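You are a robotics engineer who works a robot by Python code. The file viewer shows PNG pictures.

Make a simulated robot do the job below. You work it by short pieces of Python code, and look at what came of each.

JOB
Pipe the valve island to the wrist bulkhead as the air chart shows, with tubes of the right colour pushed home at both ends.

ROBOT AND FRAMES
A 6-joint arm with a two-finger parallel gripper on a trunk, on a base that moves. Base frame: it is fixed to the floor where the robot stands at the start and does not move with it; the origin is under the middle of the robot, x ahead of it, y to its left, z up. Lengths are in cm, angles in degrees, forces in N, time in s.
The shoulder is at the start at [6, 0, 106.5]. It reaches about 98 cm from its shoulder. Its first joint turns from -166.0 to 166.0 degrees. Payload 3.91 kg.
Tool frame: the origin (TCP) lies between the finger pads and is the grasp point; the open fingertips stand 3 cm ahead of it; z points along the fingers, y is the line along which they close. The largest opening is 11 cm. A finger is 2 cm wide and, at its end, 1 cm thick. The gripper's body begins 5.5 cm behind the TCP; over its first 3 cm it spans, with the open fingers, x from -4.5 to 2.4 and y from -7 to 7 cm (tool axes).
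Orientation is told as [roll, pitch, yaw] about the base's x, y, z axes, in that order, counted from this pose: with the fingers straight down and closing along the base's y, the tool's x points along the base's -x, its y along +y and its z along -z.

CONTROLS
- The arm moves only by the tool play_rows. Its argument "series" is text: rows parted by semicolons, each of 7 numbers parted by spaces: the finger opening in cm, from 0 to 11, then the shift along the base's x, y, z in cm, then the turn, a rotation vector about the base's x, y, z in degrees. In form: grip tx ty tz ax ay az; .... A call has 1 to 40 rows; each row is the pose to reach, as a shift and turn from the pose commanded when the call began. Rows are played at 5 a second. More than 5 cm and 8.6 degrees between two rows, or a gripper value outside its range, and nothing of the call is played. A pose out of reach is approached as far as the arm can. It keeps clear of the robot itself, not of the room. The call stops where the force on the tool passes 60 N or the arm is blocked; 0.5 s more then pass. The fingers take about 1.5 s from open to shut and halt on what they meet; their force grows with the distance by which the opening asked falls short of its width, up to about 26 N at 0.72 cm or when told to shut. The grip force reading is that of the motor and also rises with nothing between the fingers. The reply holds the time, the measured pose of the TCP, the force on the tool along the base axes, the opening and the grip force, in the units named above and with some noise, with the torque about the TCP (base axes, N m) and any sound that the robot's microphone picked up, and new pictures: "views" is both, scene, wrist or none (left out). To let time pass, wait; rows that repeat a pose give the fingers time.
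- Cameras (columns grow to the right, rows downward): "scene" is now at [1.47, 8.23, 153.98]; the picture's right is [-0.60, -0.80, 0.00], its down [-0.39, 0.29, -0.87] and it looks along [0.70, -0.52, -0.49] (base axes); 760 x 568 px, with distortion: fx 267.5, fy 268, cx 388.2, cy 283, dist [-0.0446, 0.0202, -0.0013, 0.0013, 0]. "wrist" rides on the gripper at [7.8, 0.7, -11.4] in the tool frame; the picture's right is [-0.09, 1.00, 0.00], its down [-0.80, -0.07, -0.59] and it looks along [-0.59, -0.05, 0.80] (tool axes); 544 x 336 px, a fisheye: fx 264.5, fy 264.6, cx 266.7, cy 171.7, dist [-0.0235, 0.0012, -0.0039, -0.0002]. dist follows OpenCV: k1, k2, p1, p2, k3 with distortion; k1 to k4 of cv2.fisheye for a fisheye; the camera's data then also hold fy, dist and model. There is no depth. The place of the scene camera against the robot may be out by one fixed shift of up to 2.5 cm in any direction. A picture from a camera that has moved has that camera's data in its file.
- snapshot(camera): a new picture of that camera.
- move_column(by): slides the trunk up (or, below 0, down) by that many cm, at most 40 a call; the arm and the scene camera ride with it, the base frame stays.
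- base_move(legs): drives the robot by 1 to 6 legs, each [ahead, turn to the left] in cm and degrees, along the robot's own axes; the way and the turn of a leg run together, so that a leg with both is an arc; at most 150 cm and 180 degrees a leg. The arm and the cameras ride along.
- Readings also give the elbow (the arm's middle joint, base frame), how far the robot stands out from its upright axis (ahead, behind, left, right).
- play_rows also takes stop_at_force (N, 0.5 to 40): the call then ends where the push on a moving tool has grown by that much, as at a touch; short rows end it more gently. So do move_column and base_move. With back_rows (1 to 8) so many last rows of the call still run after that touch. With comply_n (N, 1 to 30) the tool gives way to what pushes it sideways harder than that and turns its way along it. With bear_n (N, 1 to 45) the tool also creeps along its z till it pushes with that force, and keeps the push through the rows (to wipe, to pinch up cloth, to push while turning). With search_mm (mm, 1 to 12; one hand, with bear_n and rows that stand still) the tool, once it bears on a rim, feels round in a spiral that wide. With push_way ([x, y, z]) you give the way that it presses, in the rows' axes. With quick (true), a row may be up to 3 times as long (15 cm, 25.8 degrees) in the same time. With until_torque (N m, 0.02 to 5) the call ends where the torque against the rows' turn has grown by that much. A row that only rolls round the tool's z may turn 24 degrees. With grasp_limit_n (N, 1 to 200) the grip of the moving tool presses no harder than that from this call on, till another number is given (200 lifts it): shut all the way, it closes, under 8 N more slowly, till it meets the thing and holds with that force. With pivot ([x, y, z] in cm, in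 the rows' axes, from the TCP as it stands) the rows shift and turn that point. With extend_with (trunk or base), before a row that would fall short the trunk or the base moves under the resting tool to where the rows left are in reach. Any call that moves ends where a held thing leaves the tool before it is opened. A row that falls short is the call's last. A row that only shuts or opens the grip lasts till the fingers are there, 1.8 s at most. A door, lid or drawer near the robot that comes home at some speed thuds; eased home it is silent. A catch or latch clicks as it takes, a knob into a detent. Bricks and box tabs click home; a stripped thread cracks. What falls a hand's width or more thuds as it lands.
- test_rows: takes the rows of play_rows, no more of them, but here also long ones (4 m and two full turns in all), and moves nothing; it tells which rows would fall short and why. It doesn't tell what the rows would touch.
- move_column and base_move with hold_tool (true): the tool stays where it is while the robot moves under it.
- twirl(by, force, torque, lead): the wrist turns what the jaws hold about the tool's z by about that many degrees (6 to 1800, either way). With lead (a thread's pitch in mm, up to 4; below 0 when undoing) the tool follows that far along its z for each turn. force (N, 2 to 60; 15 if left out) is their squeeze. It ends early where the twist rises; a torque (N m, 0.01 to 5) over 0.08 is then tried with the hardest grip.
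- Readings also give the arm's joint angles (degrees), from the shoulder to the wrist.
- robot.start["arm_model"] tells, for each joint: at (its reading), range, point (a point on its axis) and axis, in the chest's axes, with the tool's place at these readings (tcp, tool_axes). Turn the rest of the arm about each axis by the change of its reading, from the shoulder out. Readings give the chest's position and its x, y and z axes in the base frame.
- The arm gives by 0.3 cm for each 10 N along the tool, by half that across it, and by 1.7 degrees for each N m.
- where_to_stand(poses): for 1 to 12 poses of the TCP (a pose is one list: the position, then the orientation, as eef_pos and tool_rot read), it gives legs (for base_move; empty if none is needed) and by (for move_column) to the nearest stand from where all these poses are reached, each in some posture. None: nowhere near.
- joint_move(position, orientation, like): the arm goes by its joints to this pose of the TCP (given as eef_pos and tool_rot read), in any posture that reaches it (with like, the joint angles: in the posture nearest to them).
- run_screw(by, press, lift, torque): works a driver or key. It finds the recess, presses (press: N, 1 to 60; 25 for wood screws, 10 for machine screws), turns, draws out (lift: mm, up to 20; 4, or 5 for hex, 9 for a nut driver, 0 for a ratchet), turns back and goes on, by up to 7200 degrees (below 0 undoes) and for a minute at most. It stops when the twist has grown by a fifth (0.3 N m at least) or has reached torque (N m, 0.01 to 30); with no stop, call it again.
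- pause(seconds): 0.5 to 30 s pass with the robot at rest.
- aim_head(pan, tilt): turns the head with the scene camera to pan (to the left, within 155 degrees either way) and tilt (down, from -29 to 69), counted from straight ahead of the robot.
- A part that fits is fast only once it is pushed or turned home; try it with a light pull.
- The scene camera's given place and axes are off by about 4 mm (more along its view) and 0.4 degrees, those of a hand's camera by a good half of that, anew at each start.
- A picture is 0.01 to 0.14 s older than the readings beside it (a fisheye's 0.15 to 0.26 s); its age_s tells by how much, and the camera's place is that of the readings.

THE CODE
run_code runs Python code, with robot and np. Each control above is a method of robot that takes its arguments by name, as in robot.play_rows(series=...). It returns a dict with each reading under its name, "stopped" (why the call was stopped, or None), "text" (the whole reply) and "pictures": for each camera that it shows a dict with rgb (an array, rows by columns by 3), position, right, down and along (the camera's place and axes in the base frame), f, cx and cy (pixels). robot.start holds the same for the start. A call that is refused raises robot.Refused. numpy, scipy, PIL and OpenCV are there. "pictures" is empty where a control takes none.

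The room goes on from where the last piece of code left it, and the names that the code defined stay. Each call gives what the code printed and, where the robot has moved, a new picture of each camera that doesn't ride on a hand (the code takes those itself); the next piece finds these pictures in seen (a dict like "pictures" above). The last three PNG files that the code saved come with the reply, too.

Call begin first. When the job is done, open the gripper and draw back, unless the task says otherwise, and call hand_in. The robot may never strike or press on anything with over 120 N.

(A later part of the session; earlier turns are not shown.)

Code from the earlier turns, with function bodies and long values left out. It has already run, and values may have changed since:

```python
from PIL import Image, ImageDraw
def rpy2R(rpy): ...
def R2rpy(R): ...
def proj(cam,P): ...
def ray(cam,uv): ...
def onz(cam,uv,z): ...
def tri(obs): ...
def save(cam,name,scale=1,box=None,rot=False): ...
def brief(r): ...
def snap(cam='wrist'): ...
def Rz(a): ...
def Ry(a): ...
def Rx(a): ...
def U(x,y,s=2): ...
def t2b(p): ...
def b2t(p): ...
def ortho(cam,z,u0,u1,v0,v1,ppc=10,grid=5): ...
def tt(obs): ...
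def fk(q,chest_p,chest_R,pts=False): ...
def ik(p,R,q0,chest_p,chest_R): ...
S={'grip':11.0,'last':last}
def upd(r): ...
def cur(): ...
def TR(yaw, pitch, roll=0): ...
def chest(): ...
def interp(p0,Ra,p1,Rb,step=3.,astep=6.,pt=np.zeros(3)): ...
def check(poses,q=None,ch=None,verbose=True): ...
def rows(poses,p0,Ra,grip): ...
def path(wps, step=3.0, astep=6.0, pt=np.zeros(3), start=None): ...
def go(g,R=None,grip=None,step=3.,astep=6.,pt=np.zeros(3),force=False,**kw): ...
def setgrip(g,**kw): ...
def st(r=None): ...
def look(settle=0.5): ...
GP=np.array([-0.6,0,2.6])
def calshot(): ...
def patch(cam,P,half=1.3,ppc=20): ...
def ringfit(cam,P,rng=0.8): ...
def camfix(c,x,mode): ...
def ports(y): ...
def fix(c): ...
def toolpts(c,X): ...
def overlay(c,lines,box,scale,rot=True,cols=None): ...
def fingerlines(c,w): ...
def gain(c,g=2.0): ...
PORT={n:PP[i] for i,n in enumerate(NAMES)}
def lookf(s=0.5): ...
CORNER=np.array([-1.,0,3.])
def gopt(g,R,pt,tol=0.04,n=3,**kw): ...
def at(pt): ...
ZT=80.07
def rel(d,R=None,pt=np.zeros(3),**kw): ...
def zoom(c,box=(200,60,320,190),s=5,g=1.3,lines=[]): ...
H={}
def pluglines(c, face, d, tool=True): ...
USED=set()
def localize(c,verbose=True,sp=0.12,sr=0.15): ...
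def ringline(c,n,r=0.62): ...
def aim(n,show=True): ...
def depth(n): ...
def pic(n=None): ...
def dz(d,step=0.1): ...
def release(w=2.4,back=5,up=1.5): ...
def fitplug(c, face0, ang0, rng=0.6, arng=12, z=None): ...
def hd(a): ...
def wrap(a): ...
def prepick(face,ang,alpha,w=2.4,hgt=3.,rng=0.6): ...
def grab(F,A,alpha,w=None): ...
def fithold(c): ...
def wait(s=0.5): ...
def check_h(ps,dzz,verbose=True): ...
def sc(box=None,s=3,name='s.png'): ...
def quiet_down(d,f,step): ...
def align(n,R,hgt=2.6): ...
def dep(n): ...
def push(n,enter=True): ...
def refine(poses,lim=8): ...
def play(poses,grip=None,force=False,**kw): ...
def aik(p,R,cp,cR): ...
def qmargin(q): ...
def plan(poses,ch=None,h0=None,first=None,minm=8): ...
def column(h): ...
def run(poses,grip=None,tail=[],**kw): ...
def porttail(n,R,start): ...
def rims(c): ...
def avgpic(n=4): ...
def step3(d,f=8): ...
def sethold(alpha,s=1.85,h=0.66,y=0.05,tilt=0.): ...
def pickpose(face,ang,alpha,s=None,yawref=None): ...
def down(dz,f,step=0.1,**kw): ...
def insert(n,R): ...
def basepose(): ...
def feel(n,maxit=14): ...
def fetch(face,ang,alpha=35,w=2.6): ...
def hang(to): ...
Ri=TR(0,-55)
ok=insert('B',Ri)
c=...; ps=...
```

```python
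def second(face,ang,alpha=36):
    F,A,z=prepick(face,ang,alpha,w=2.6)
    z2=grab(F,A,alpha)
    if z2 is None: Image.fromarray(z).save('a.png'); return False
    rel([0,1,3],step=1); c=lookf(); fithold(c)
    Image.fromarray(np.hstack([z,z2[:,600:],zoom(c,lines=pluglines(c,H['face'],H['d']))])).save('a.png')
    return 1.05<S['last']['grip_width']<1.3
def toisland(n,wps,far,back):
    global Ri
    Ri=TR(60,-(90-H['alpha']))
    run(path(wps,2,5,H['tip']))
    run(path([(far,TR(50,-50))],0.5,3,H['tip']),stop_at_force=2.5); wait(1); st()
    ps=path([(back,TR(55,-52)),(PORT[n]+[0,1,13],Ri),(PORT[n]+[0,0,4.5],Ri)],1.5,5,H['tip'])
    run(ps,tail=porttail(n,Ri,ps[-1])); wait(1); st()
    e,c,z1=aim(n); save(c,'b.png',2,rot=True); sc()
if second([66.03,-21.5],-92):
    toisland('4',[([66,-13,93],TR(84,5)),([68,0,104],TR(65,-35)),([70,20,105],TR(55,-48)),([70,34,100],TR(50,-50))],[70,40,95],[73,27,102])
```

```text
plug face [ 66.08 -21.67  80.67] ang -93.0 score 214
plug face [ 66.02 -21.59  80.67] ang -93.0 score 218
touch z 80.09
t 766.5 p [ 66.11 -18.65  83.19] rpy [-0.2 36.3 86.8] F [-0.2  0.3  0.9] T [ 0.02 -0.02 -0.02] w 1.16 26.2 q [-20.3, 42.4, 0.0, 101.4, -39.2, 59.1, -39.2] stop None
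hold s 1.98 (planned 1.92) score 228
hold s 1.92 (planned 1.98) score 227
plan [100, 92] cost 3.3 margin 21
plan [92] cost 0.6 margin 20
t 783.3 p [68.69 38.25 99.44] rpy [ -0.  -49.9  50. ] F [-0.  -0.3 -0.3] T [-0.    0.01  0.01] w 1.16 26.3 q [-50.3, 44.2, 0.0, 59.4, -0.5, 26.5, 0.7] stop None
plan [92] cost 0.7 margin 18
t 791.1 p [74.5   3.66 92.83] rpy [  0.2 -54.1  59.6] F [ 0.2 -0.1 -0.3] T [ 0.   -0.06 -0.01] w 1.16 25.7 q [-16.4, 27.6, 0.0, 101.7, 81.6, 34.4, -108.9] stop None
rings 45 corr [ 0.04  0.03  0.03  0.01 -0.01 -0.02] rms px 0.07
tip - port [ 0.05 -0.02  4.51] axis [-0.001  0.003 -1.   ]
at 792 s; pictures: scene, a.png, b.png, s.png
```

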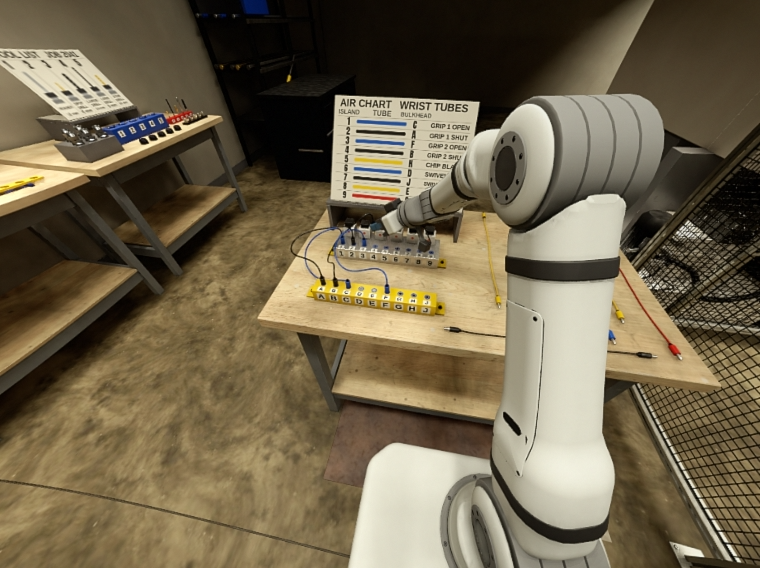

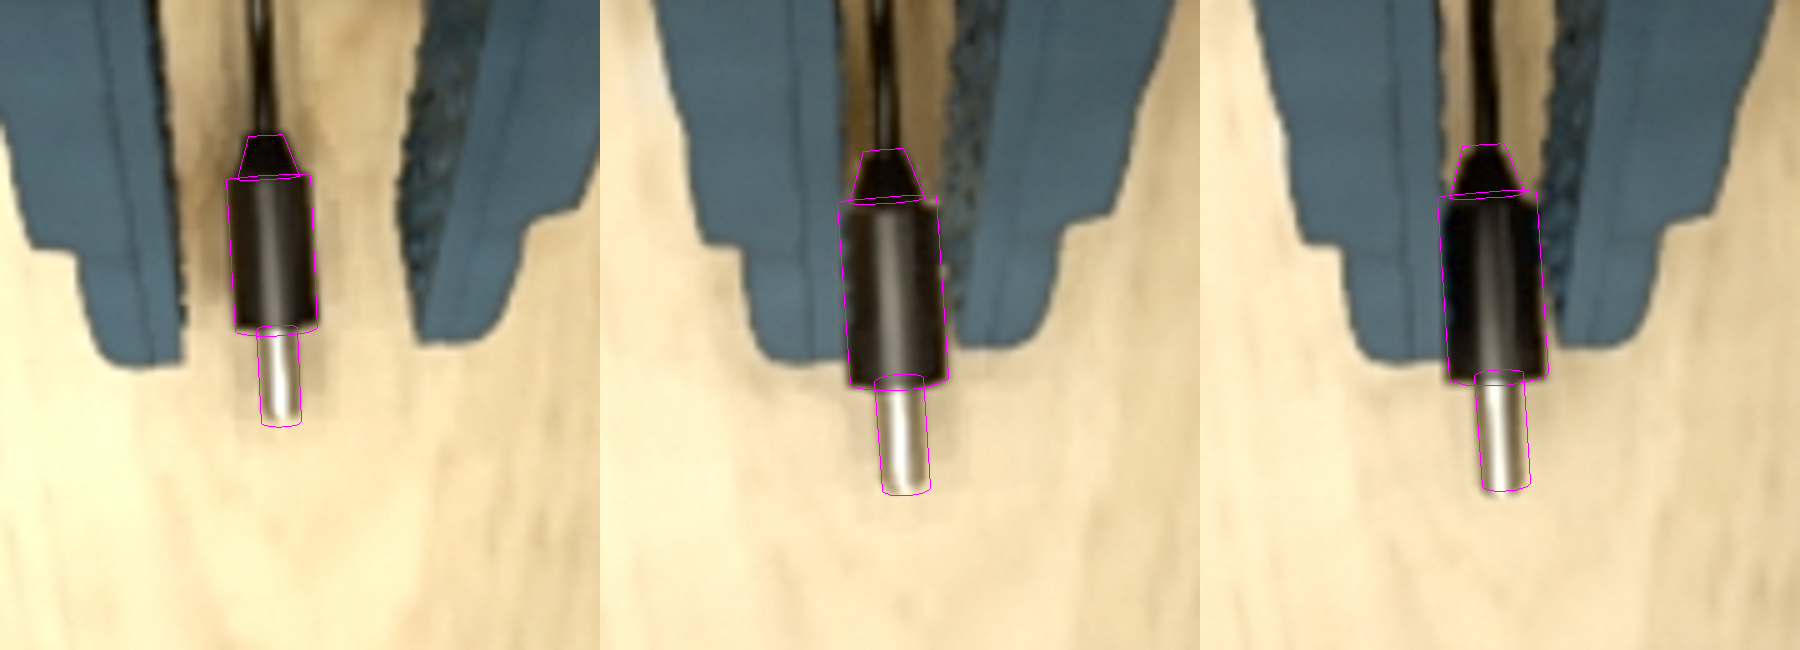

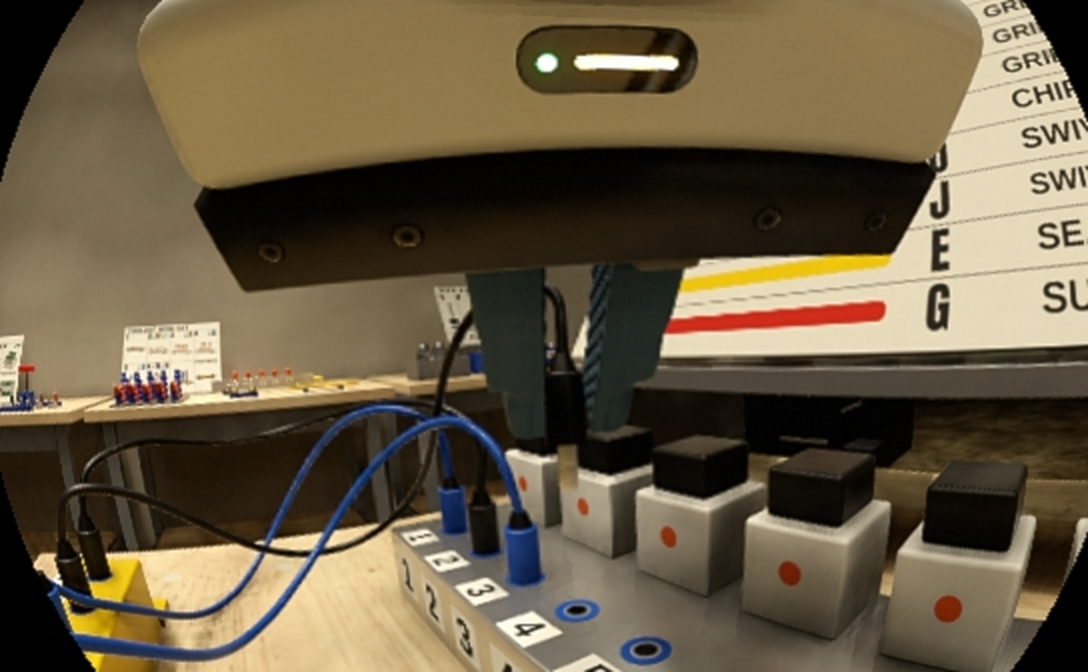

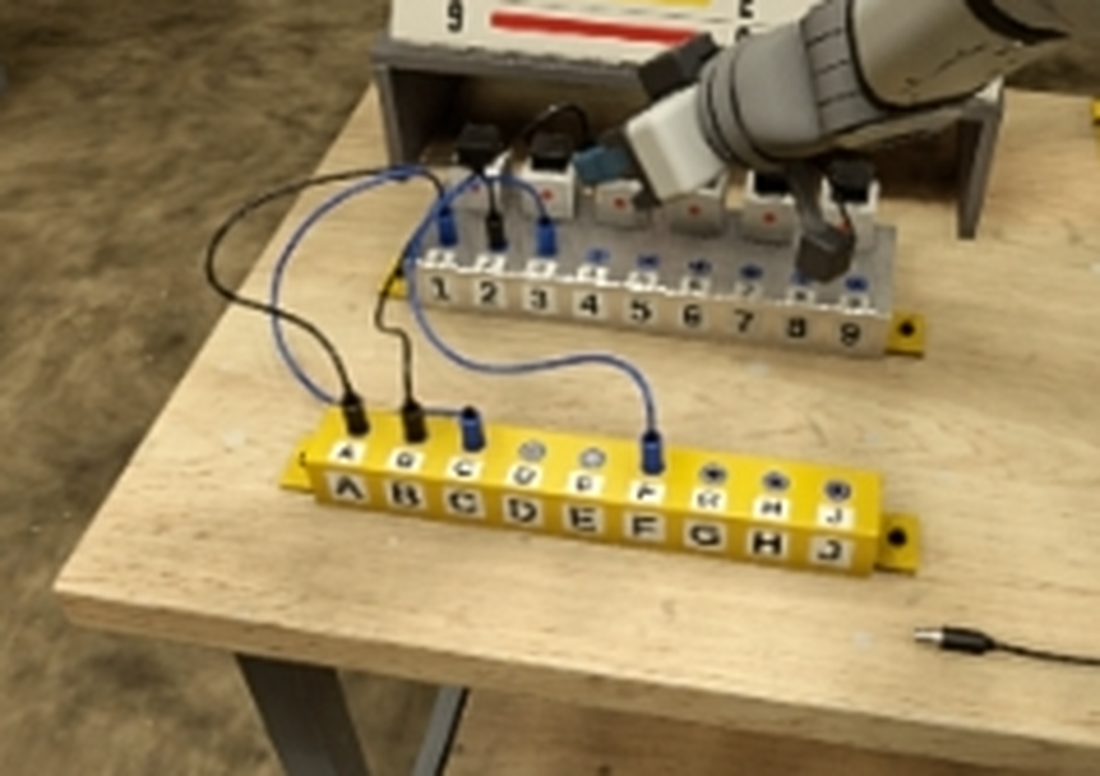

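```python
ok=insert('4',Ri)
```

```text
rings 45 corr [ 0.04  0.03  0.03  0.01 -0.01 -0.01] rms px 0.06
tip - port [ 0.05 -0.02  4.51] axis [-0.001  0.003 -1.   ]
rings 456 corr [-0.08 -0.04  0.05 -0.03  0.01  0.06] rms px 0.11
err [0.03 0.08 2.68]
above port [-0.21  0.05  0.14] [ 0.1 -0.2 -0.1]
touch True [] [-0.1  0.2  1.3] [-0.17 -0.17 -0.01]
 feel False [] [0.4 0.3 3.9] [-0.13 -0.09 -0.04]
 feel False [] [0.2 0.4 6.2] [-0.02  0.02 -0.02]
 feel False [] [2.  1.  8.1] [-0.02  0.03 -0.02]
 feel False [] [1.5 0.9 4.5] [ 0.04 -0.01 -0.33]
 feel False [] [ 0.  -0.   4.2] [ 0.03 -0.   -0.37]
 feel False [] [ 0.3 -1.5  6. ] [-0.06 -0.12 -0.44]
 feel False [] [-0.4  1.9  4.5] [ 0.06 -0.02 -0.55]
 feel False [] [-0.   0.1  6.3] [-0.15  0.02 -0.65]
push False [] [0.1 0.5 8.6] [-0.14  0.02 -0.65]
push False [] [-0.5  0.  11.9] [-0.02  0.02 -0.61]
push False [] [-0.4 -1.8 15.5] [-0.04  0.05 -0.76]
push False [] [-0.9  0.5 16.8] [-0.13 -0.02 -0.85]
push False [] [-1.2 -1.8 15.5] [-0.06 -0.08 -1.15]
push False ['heard: snap'] [-3.4 -2.3 18.2] [-0.14 -0.06 -1.37]
pull [-2.1 -3.  -5.8] moved -0.09
seated
at 835 s; pictures: scene, a.png, b.png
```

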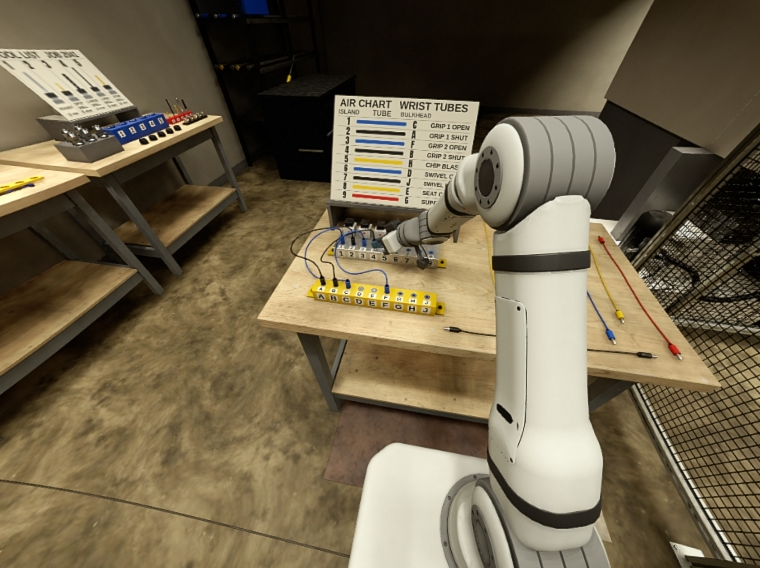

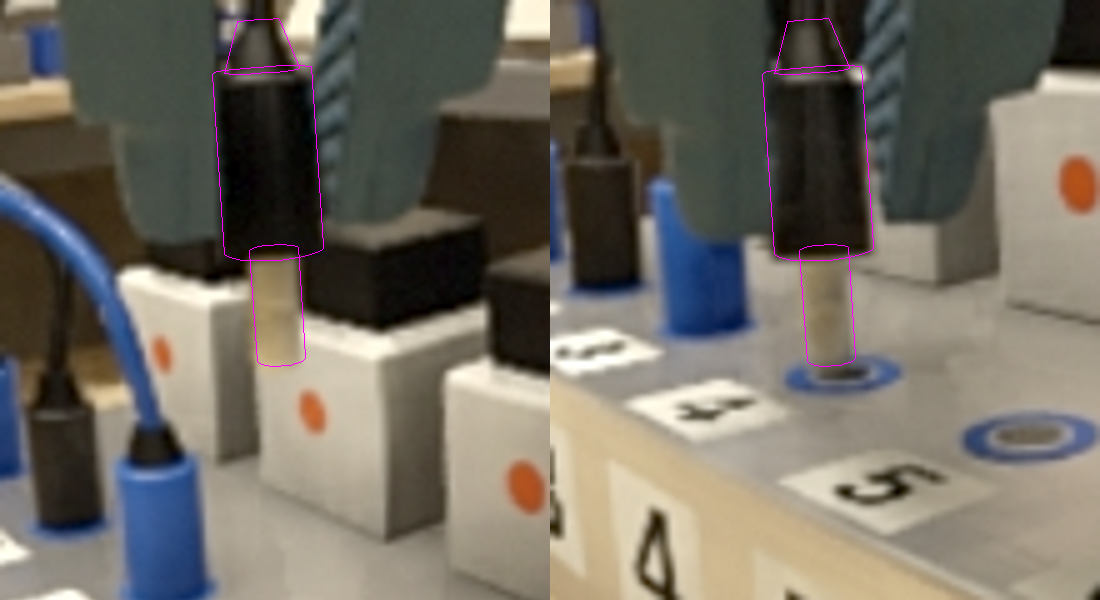

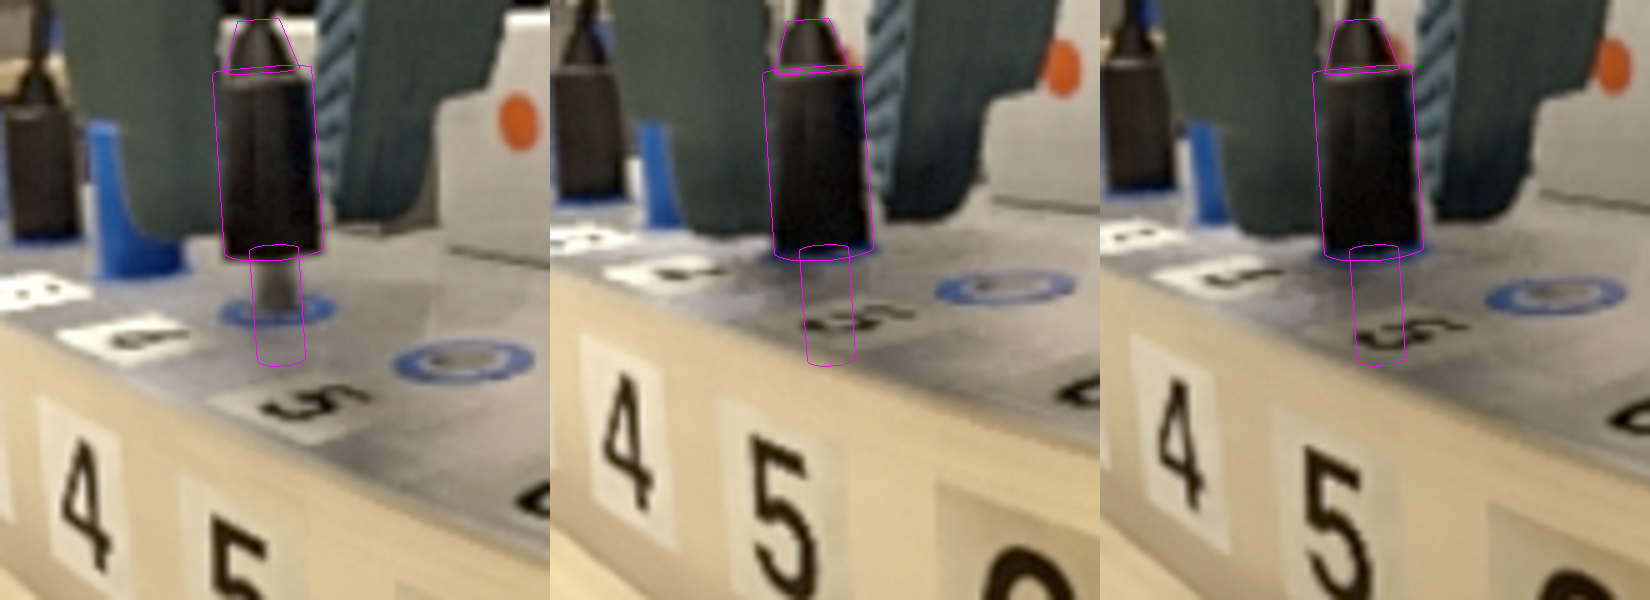

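```python
def align(n,R,hgt=2.6):
    e,c,z=aim(n); corr=c['p']+c['R']@H['tip']-at(H['tip'])
    rel(-e+[0,0,hgt],R,pt=H['tip'],step=0.7,astep=2)
    c=lookf(); c2,x=localize(c)
    if np.any(x): corr=c2['p']+c2['R']@H['tip']-at(H['tip'])
    e=at(H['tip'])+corr-PORT[n]; print('err',np.round(e,2))
    H['corr']=corr
    r=rel(-e+[0,0,0.8],None,pt=H['tip'],step=0.3,stop_at_force=4); wait(0.5); e=dep(n)
    if not r['stopped']: rel(-e*[0.8,0.8,1]+[0,0,0.35],None,pt=H['tip'],step=0.12,stop_at_force=4)
    z2=pic(); e=dep(n); print('above port',e,np.round(b2t(S['last']['mean force']),1))
    return np.hstack([z[:600],z2])
release(2.2,4,3)
run(path([([70,-6,101],TR(45,-40)),([60,-12,106],TR(10,-10))],2.5,6,GP))
if fetch([61.6,-30.1],180): c=hang([58,-30])
```

```text
t 838.3 p [72.56  0.33 89.99] rpy [ -0.3 -54.   60.4] F [-0.3  0.1 -0.1] T [-0.03  0.03  0.01] w 2.16 0.0 q [-13.1, 26.7, 0.0, 108.5, 87.9, 36.3, -119.8] stop None
  >> joints allow a turn about the tool's z of: [290.0, -50.0]
plan [92] cost 0.0 margin 26
plan [92] cost 0.0 margin 23
[ 61.611 -30.161  80.67 ] 180.283150670673 66.84941550576762
plug face [ 61.58 -30.27  80.67] ang 180.8 score 68
plug face [ 61.5  -30.07  80.67] ang 180.9 score 79
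touch z 79.97
t 858.2 p [ 64.42 -30.12  83.06] rpy [ 0.2 35.1  1.4] F [-0.3 -0.   0.2] T [-0.01 -0.03 -0.01] w 1.18 25.8 q [3.9, 41.3, 0.0, 85.9, -3.0, 87.8, -4.3] stop None
hold s 1.98 (planned 1.94) score 57
hold s 1.96 (planned 1.98) score 84
plan [92, 100] cost 3.3 margin 22
plan [100] cost 0.0 margin 25
t 873.9 p [ 59.42 -29.92 129.67] rpy [-0.2 -9.9  0.3] F [-0.2  0.  -0. ] T [ 0.04  0.01 -0.02] w 1.18 26.0 q [6.1, 1.3, 0.0, 79.4, 0.9, 89.4, -6.3] stop None
at 874 s; pictures: scene, a.png, b.png
```

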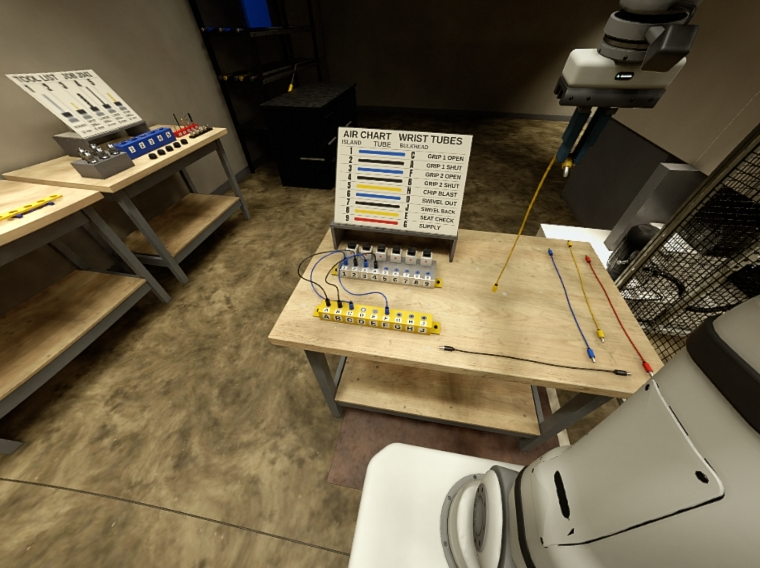

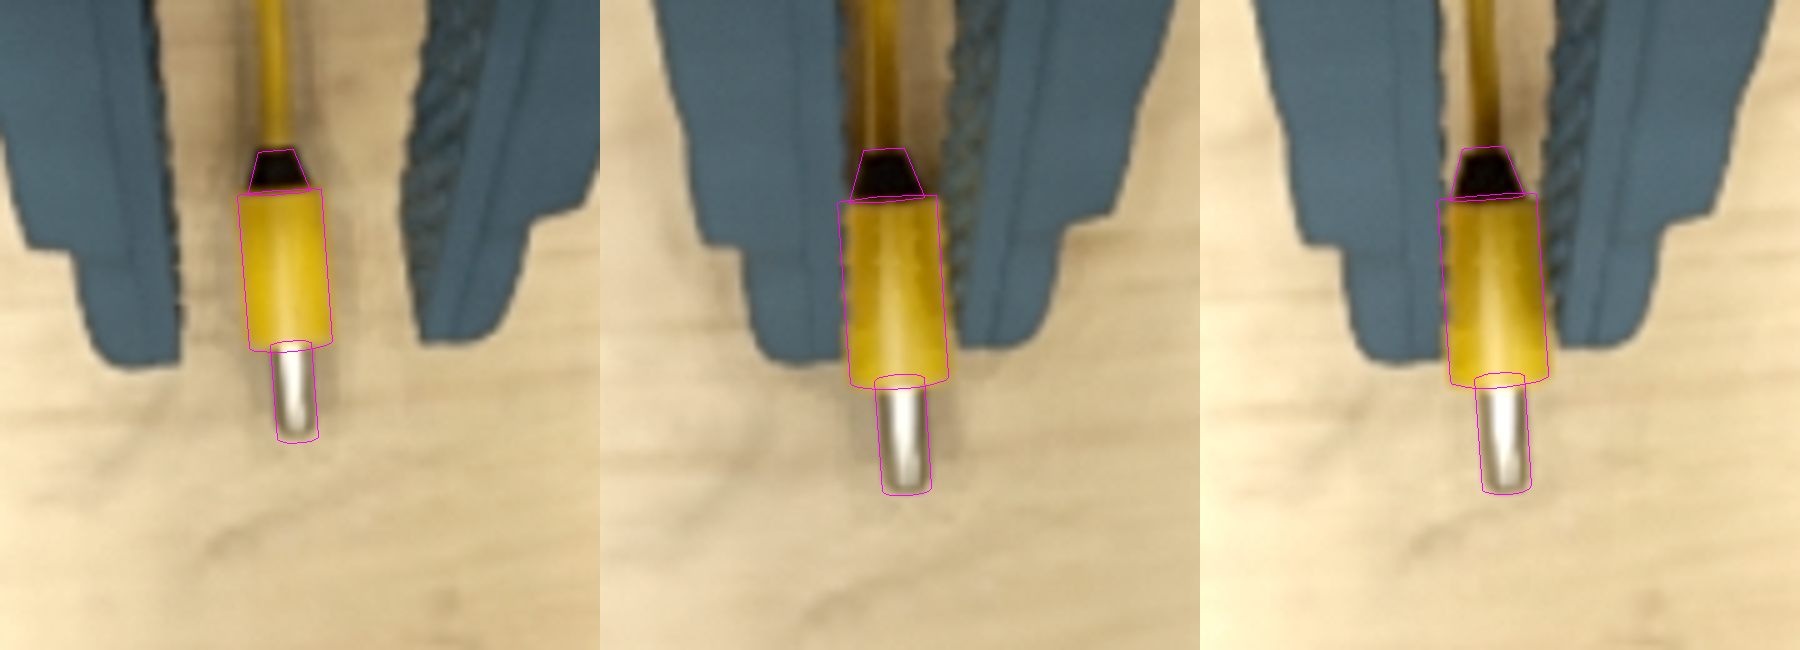

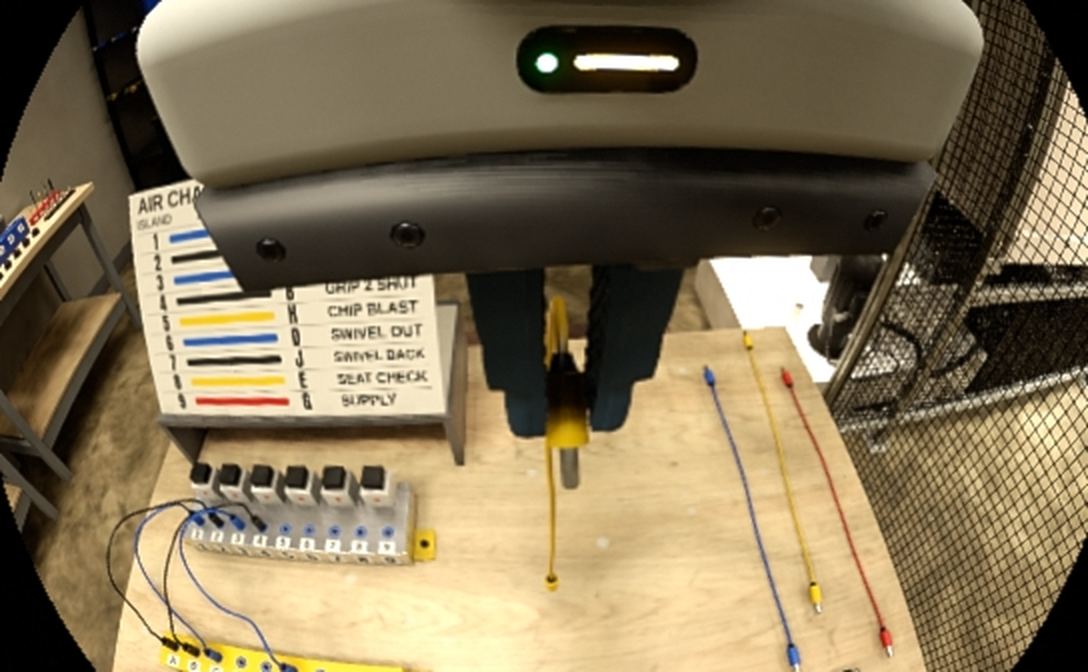

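```python
def tobulk(n,vlay,vmax):
    global Ri
    Ri=TR(0,-(90-H['alpha'])); vp=PORT[n][1]
    ps=path([([58,vlay,119],TR(0,-10)),([58,vlay+2,114],TR(0,-12)),([59,vlay+13,108],TR(0,-22)),([59,vmax,102],TR(0,-38))],1.2,4,H['tip'])
    run(ps); wait(1)
    ps=path([([57.7,vp,96],TR(0,-52)),(PORT[n]+[0,0,4.5],Ri)],1.2,4,H['tip'])
    run(ps,tail=porttail(n,Ri,ps[-1])); wait(1); st()
    e,c,z1=aim(n); save(c,'b.png',2,rot=True); sc()
tobulk('H',-33,-6)
```

```text
plan [100] cost 0.0 margin 22
plan [68] cost 4.0 margin 22
t 892.1 p [55.19 -7.82 92.7 ] rpy [ -0.1 -54.9   0.4] F [-0.  -0.1 -0.2] T [ 0.    0.02 -0.05] w 1.18 25.8 q [-37.5, -17.0, 0.0, 116.9, -47.4, 42.3, 62.4] stop None
rings DEGHJ corr [ 0.09 -0.04  0.07 -0.02 -0.02 -0.03] rms px 0.04
tip - port [-0.05  0.01  4.41] axis [-0.001 -0.001 -1.   ]
at 893 s; pictures: scene, b.png, s.png
```

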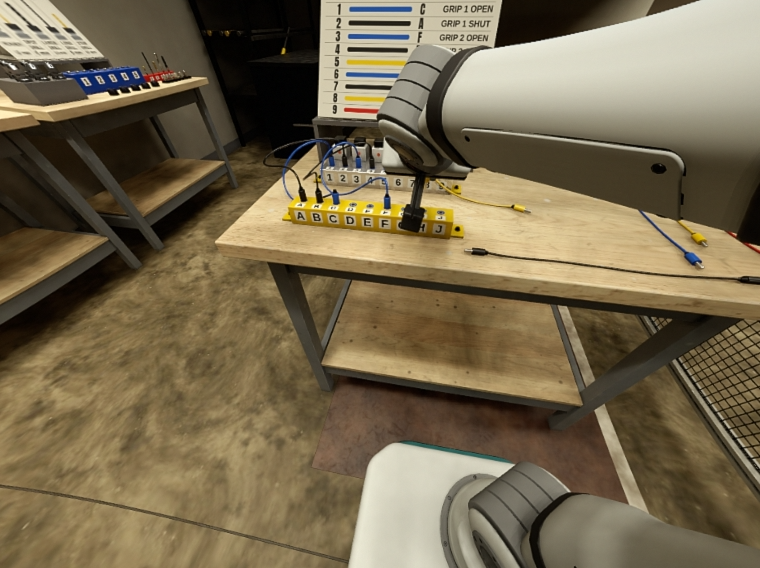

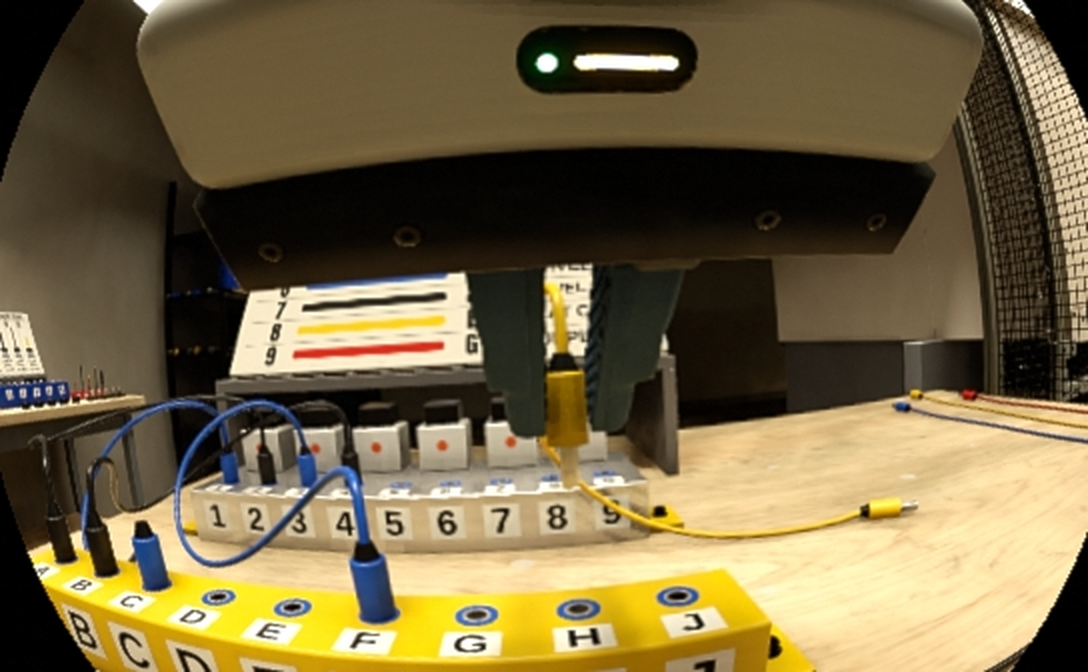

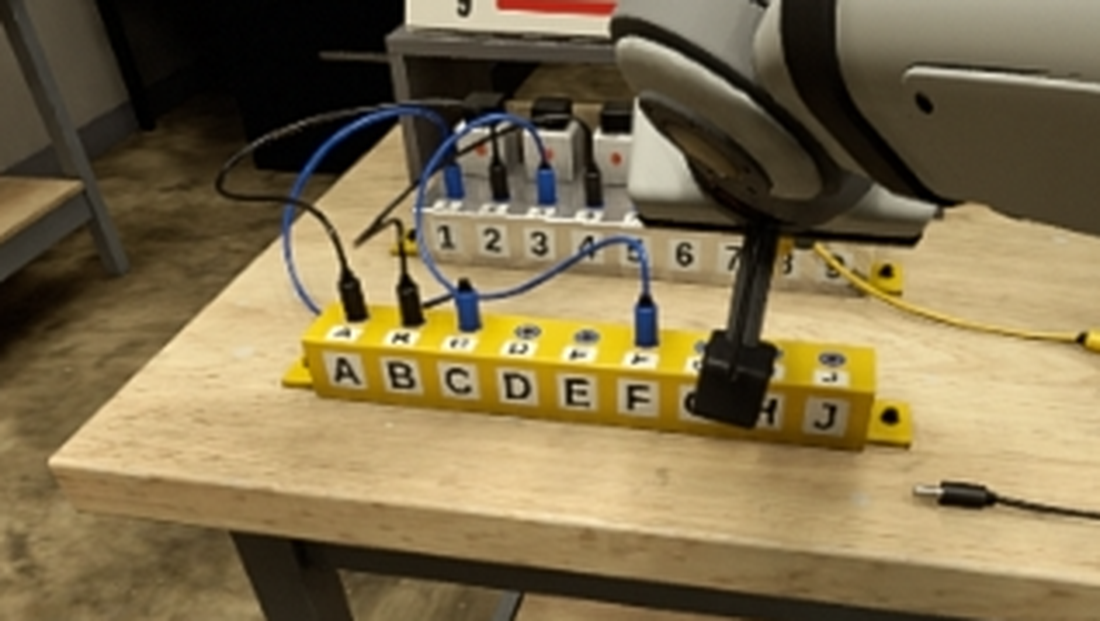

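```python
guess=b2t(onz(c,U(900,507),80.67)[0]); print(guess)
def tofree(n,guess):
    release(2.1,4,3); vp=PORT[n][1]
    ps=path([([52,vp-2,101],TR(10,-40)),([58,min(vp-10,(vp+guess[1])/2),103],TR(50,-5)),([guess[0],guess[1]+1,91],TR(88,28))],2.5,6,CORNER); run(ps,grip=4)
    c=lookf(); u,v=round(guess[0]),round(guess[1]); ortho(c,80.65,u-10,u+10,v-12,v+12,35,1).save('c.png')
ok=insert('H',Ri)
if ok: tofree('H',guess)
```

```text
[ 71.447 -78.282  80.67 ]
rings DEGHJ corr [ 0.09 -0.04  0.07 -0.03 -0.02 -0.03] rms px 0.04
tip - port [-0.05  0.01  4.41] axis [-0.001 -0.001 -1.   ]
rings DEGHJ corr [ 0.05  0.08 -0.02 -0.01 -0.01  0.01] rms px 0.06
err [-0.01 -0.07  2.63]
above port [0.07 0.07 0.45] [ 0.   0.1 -0.2]
touch False [] [0.1 2.8 2.4] [-0.03 -0.03 -0.42]
 feel False [] [0.6 0.2 3.7] [ 0.15  0.11 -0.52]
 feel False [] [0.2 0.3 3. ] [-0.02  0.08 -0.62]
 feel False [] [ 0.4 -0.1  3. ] [-0.01  0.1  -0.96]
push False [] [0.6 0.4 5.9] [ 0.06  0.07 -0.93]
push False [] [ 1.5 -0.   9.8] [ 0.11  0.07 -1.04]
push False [] [-0.6  0.4  9.7] [ 0.02  0.01 -1.37]
push False ['heard: snap'] [ 1.5  0.2 11.5] [ 0.02  0.15 -1.52]
seat False [] [-0.6  0.1 15.1] [ 0.03  0.15 -1.53]
pull [-2.2 -0.4 -9.8] moved 0.06
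seated
t 928.1 p [51.18 -7.91 89.75] rpy [ -0.2 -55.1  -0.1] F [0.3 0.7 0.6] T [-0.01  0.02  0.  ] w 2.07 0.1 q [-43.2, -21.2, 0.0, 124.8, -53.5, 44.4, 72.3] stop None
  >> joints allow a turn about the tool's z of: [100.0, -240.0]
plan [68, 86] cost 3.6 margin 18
check ok True margin 6 maxstep 32 minpitch 25 end [  36.   50.    0.   39.  -24.   75. -122.]
Traceback (most recent call last):
  File "code77", line 5, in tofree
    ps=path([([52,vp-2,101],TR(10,-40)),([58,min(vp-10,(vp+guess[1])/2),103],TR(50,-5)),([guess[0],guess[1]+1,91],TR(88,28))],2.5,6,CORNER); run(ps,grip=4)
                                                                                                                                             ~~~^^^^^^^^^^^
  File "code53", line 10, in run
    r=play(poses[i:k],grip,**kw)
  File "code46", line 11, in play
    def play(poses,grip=None,force=False,**kw): return _play(refine(poses),grip,force,**kw)
                                                       ~~~~~^^^^^^^^^^^^^^^^^^^^^^^^^^^^^^^
  File "code9", line 42, in play
    check(poses); raise RuntimeError('path check failed')
                  ^^^^^^^^^^^^^^^^^^^^^^^^^^^^^^^^^^^^^^^
RuntimeError: path check failed
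at 932 s; pictures: scene, a.png, b.png
```

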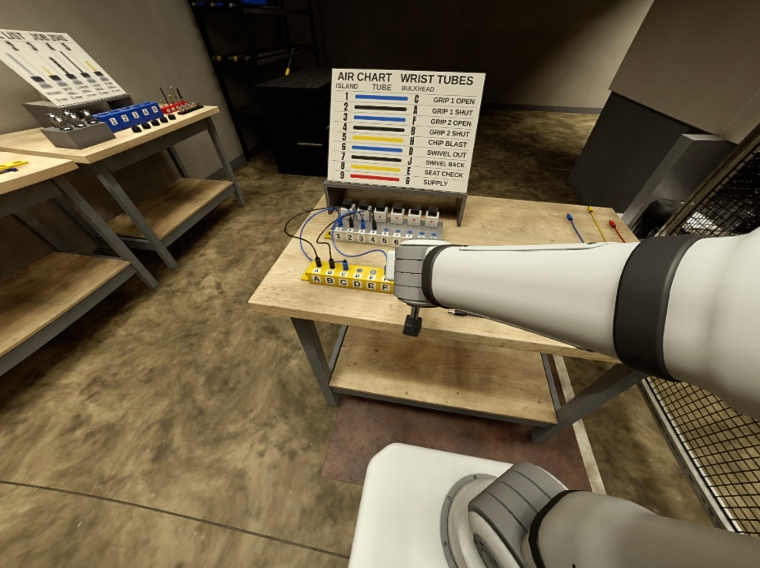

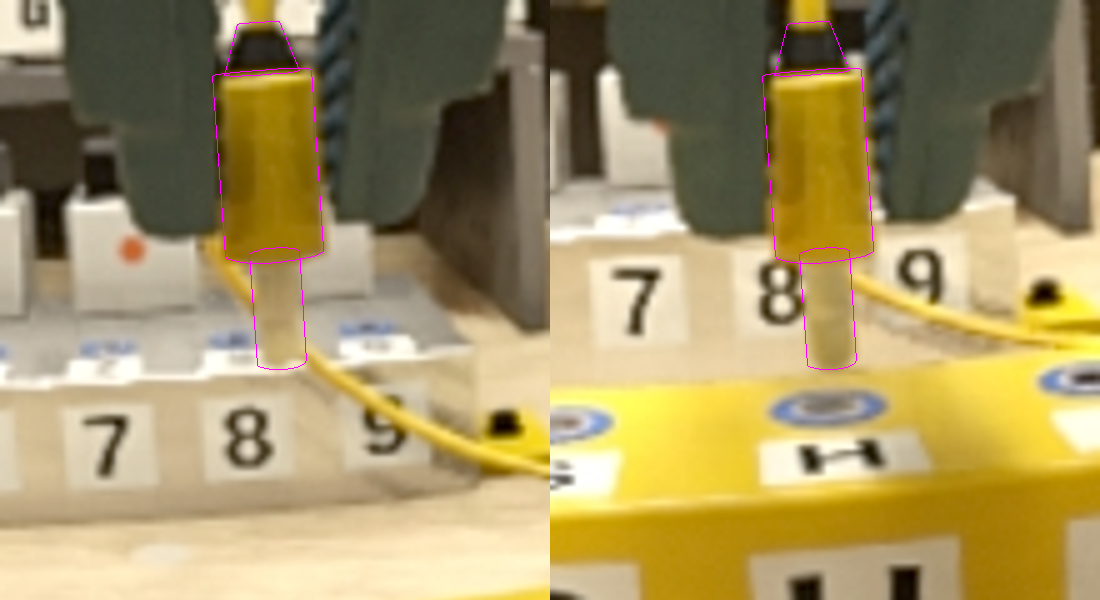

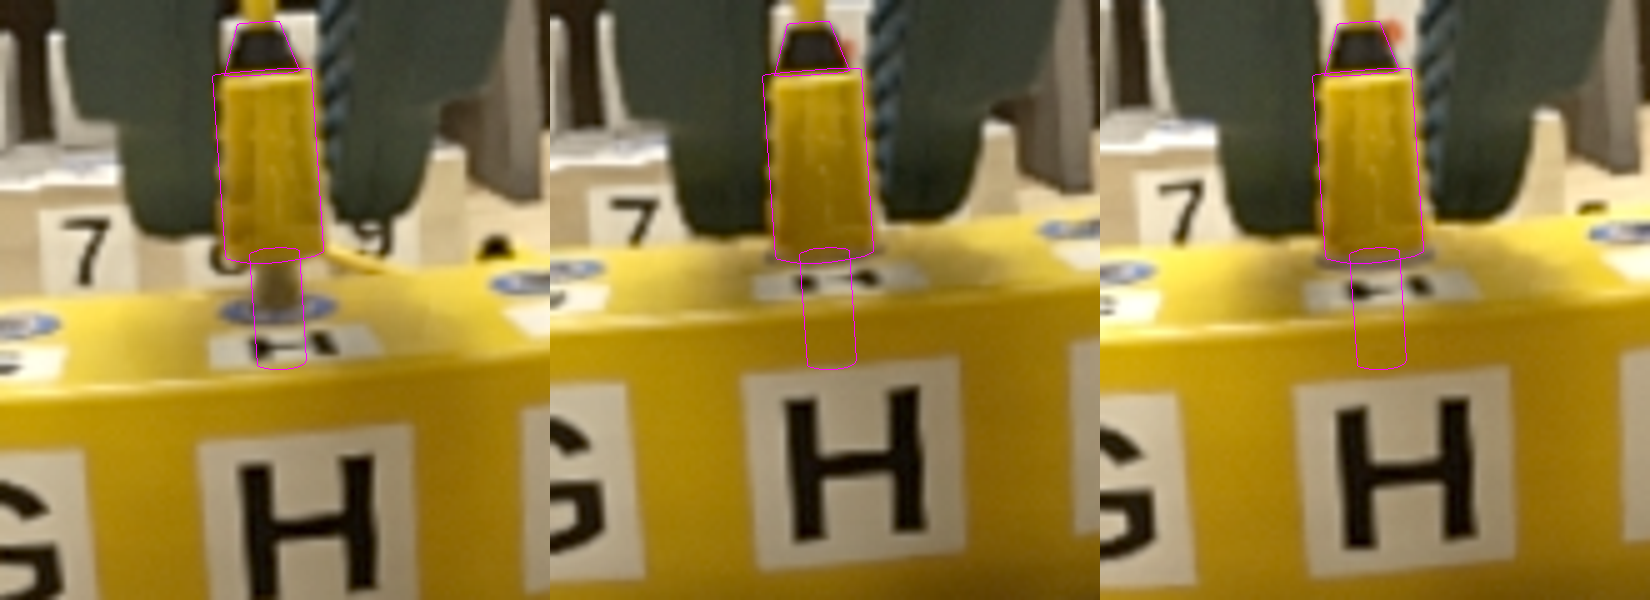

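```python
import inspect
st(); print(aik(*cur(),*chest()))
def push(n,enter=False):
    zs=[]; snapd=False
    for i in range(10):
        stp,h,F=quiet_down(0.25,20,0.06); print('push',bool(stp),h,np.round(F,1),dep(n))
        if h: snapd=True; break
        if F[2]>22 or (F[2]>12.5 and dep(n)[2]>-0.55): break
    if snapd and F[2]<12:
        stp,h,F=quiet_down((14-F[2])*0.045,20,0.06); print('seat',bool(stp),h,np.round(F,1),dep(n))
    zs.append(pic())
    if not snapd: print('NO SNAP'); return False,np.hstack(zs)
    d0=dep(n)[2]; F=dz(F[2]*0.03)
    for i in range(10):
        if F[2]<-3.2: break
        F=dz(0.12)
    print('pull',np.round(F,1),'moved %.2f'%(dep(n)[2]-d0)); zs.append(pic()); ok=F[2]<-3 and dep(n)[2]-d0<0.2
    dz(F[2]*0.035)
    if ok: USED.add(n)
    return ok,np.hstack(zs)
guess=[68,-29]
ps=path([([52,-8,101],TR(0,-25)),([58,-19,103],TR(50,0)),([guess[0],guess[1]+1,91],TR(88,28))],2.5,6,CORNER); check(ps); run(ps,grip=4)
c=lookf(); u,v=guess; ortho(c,80.65,u-10,u+10,v-12,v+12,35,1).save('c.png')
```

```text
t 932.5 p [50.68 -8.61 93.76] rpy [ -0.4 -50.5   3.3] F [ 0.4 -0.3 -0.5] T [ 0.   -0.01 -0.02] w 3.97 0.0 q [-39.8, -16.0, 0.0, 140.6, -69.6, 29.7, 92.0] stop None
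[-39.667 -15.866   0.    140.545 -69.615  29.549  92.024]
check ok True margin 6 maxstep 18 minpitch 30 end [ -8.  20.   0.  90. -28.  77. -72.]
plan [85] cost 0.3 margin 11
at 940 s; pictures: scene, c.png
```

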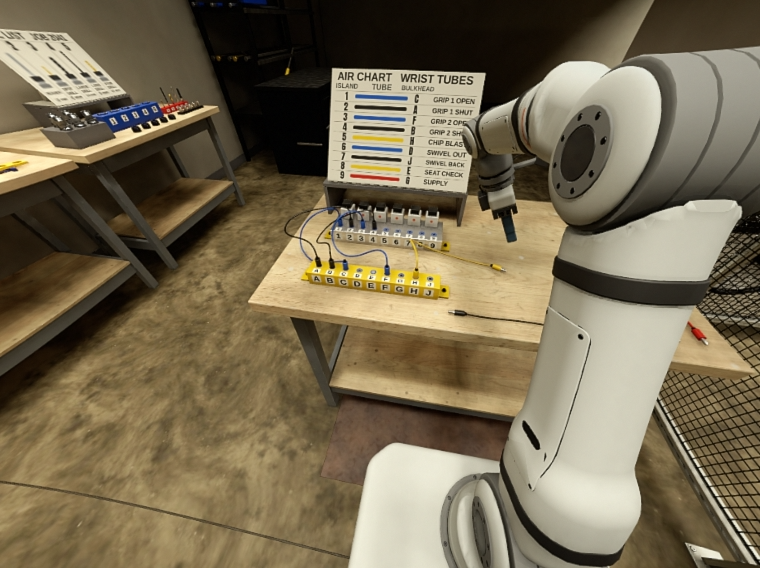

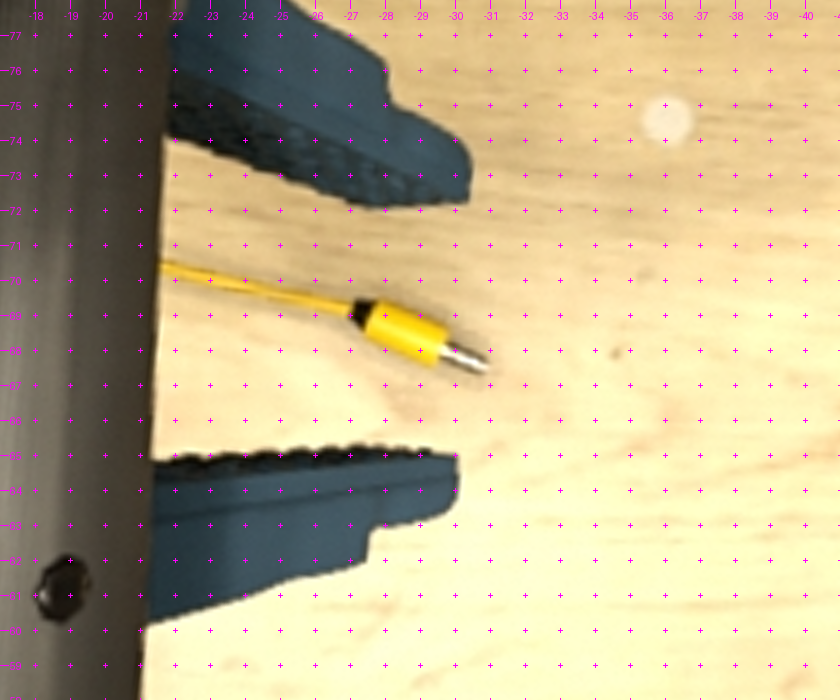

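```python
def pickpose(face,ang,alpha,s=None,yawref=None):
    s=s or 2*np.cos(np.radians(alpha))+0.25
    g=np.array(face,float)-s*hd(ang); g[2]=ZT
    return g,TR(wrap(ang+180),alpha),s
if second([68.05,-29.6],-114):
    toisland('5',[([69,-24,94],TR(68,5)),([69,-10,104],TR(60,-35)),([70,5,104],TR(55,-48)),([70,13,101],TR(50,-50))],[70,19,96],[73,12,101])
```

```text
plug face [ 68.03 -29.73  80.67] ang -114.5 score 81
plug face [ 68.07 -29.53  80.67] ang -113.9 score 85
touch z 79.96
t 951.8 p [ 69.06 -27.04  83.06] rpy [ 0.2 35.9 66.1] F [-0.   0.1 -0.2] T [ 0.02 -0.02  0.02] w 1.15 25.8 q [-9.2, 34.8, 0.0, 87.0, -29.8, 81.3, -46.2] stop None
hold s 1.79 (planned 1.87) score 74
hold s 1.79 (planned 1.79) score 92
plan [85] cost 0.0 margin 26
plan [85] cost 0.4 margin 18
t 965.0 p [ 68.81  17.26 100.27] rpy [  0.2 -49.6  49.7] F [-0.  -0.1 -0.1] T [-0.04  0.02 -0.02] w 1.15 25.7 q [-35.6, 19.3, 0.0, 89.2, 26.6, 25.2, -33.7] stop None
plan [85] cost 0.1 margin 20
t 970.5 p [74.32  0.49 92.73] rpy [ -0.2 -54.3  60.3] F [ 0.4 -0.   0. ] T [-0.02  0.02 -0.03] w 1.15 25.9 q [-12.9, 22.0, 0.0, 99.8, 70.9, 39.1, -98.4] stop None
rings 56 corr [ 0.05 -0.02  0.   -0.01 -0.01 -0.  ] rms px 0.03
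tip - port [-0.11  0.15  4.52] axis [ 0.005  0.003 -1.   ]
at 971 s; pictures: scene, a.png, b.png, s.png
```

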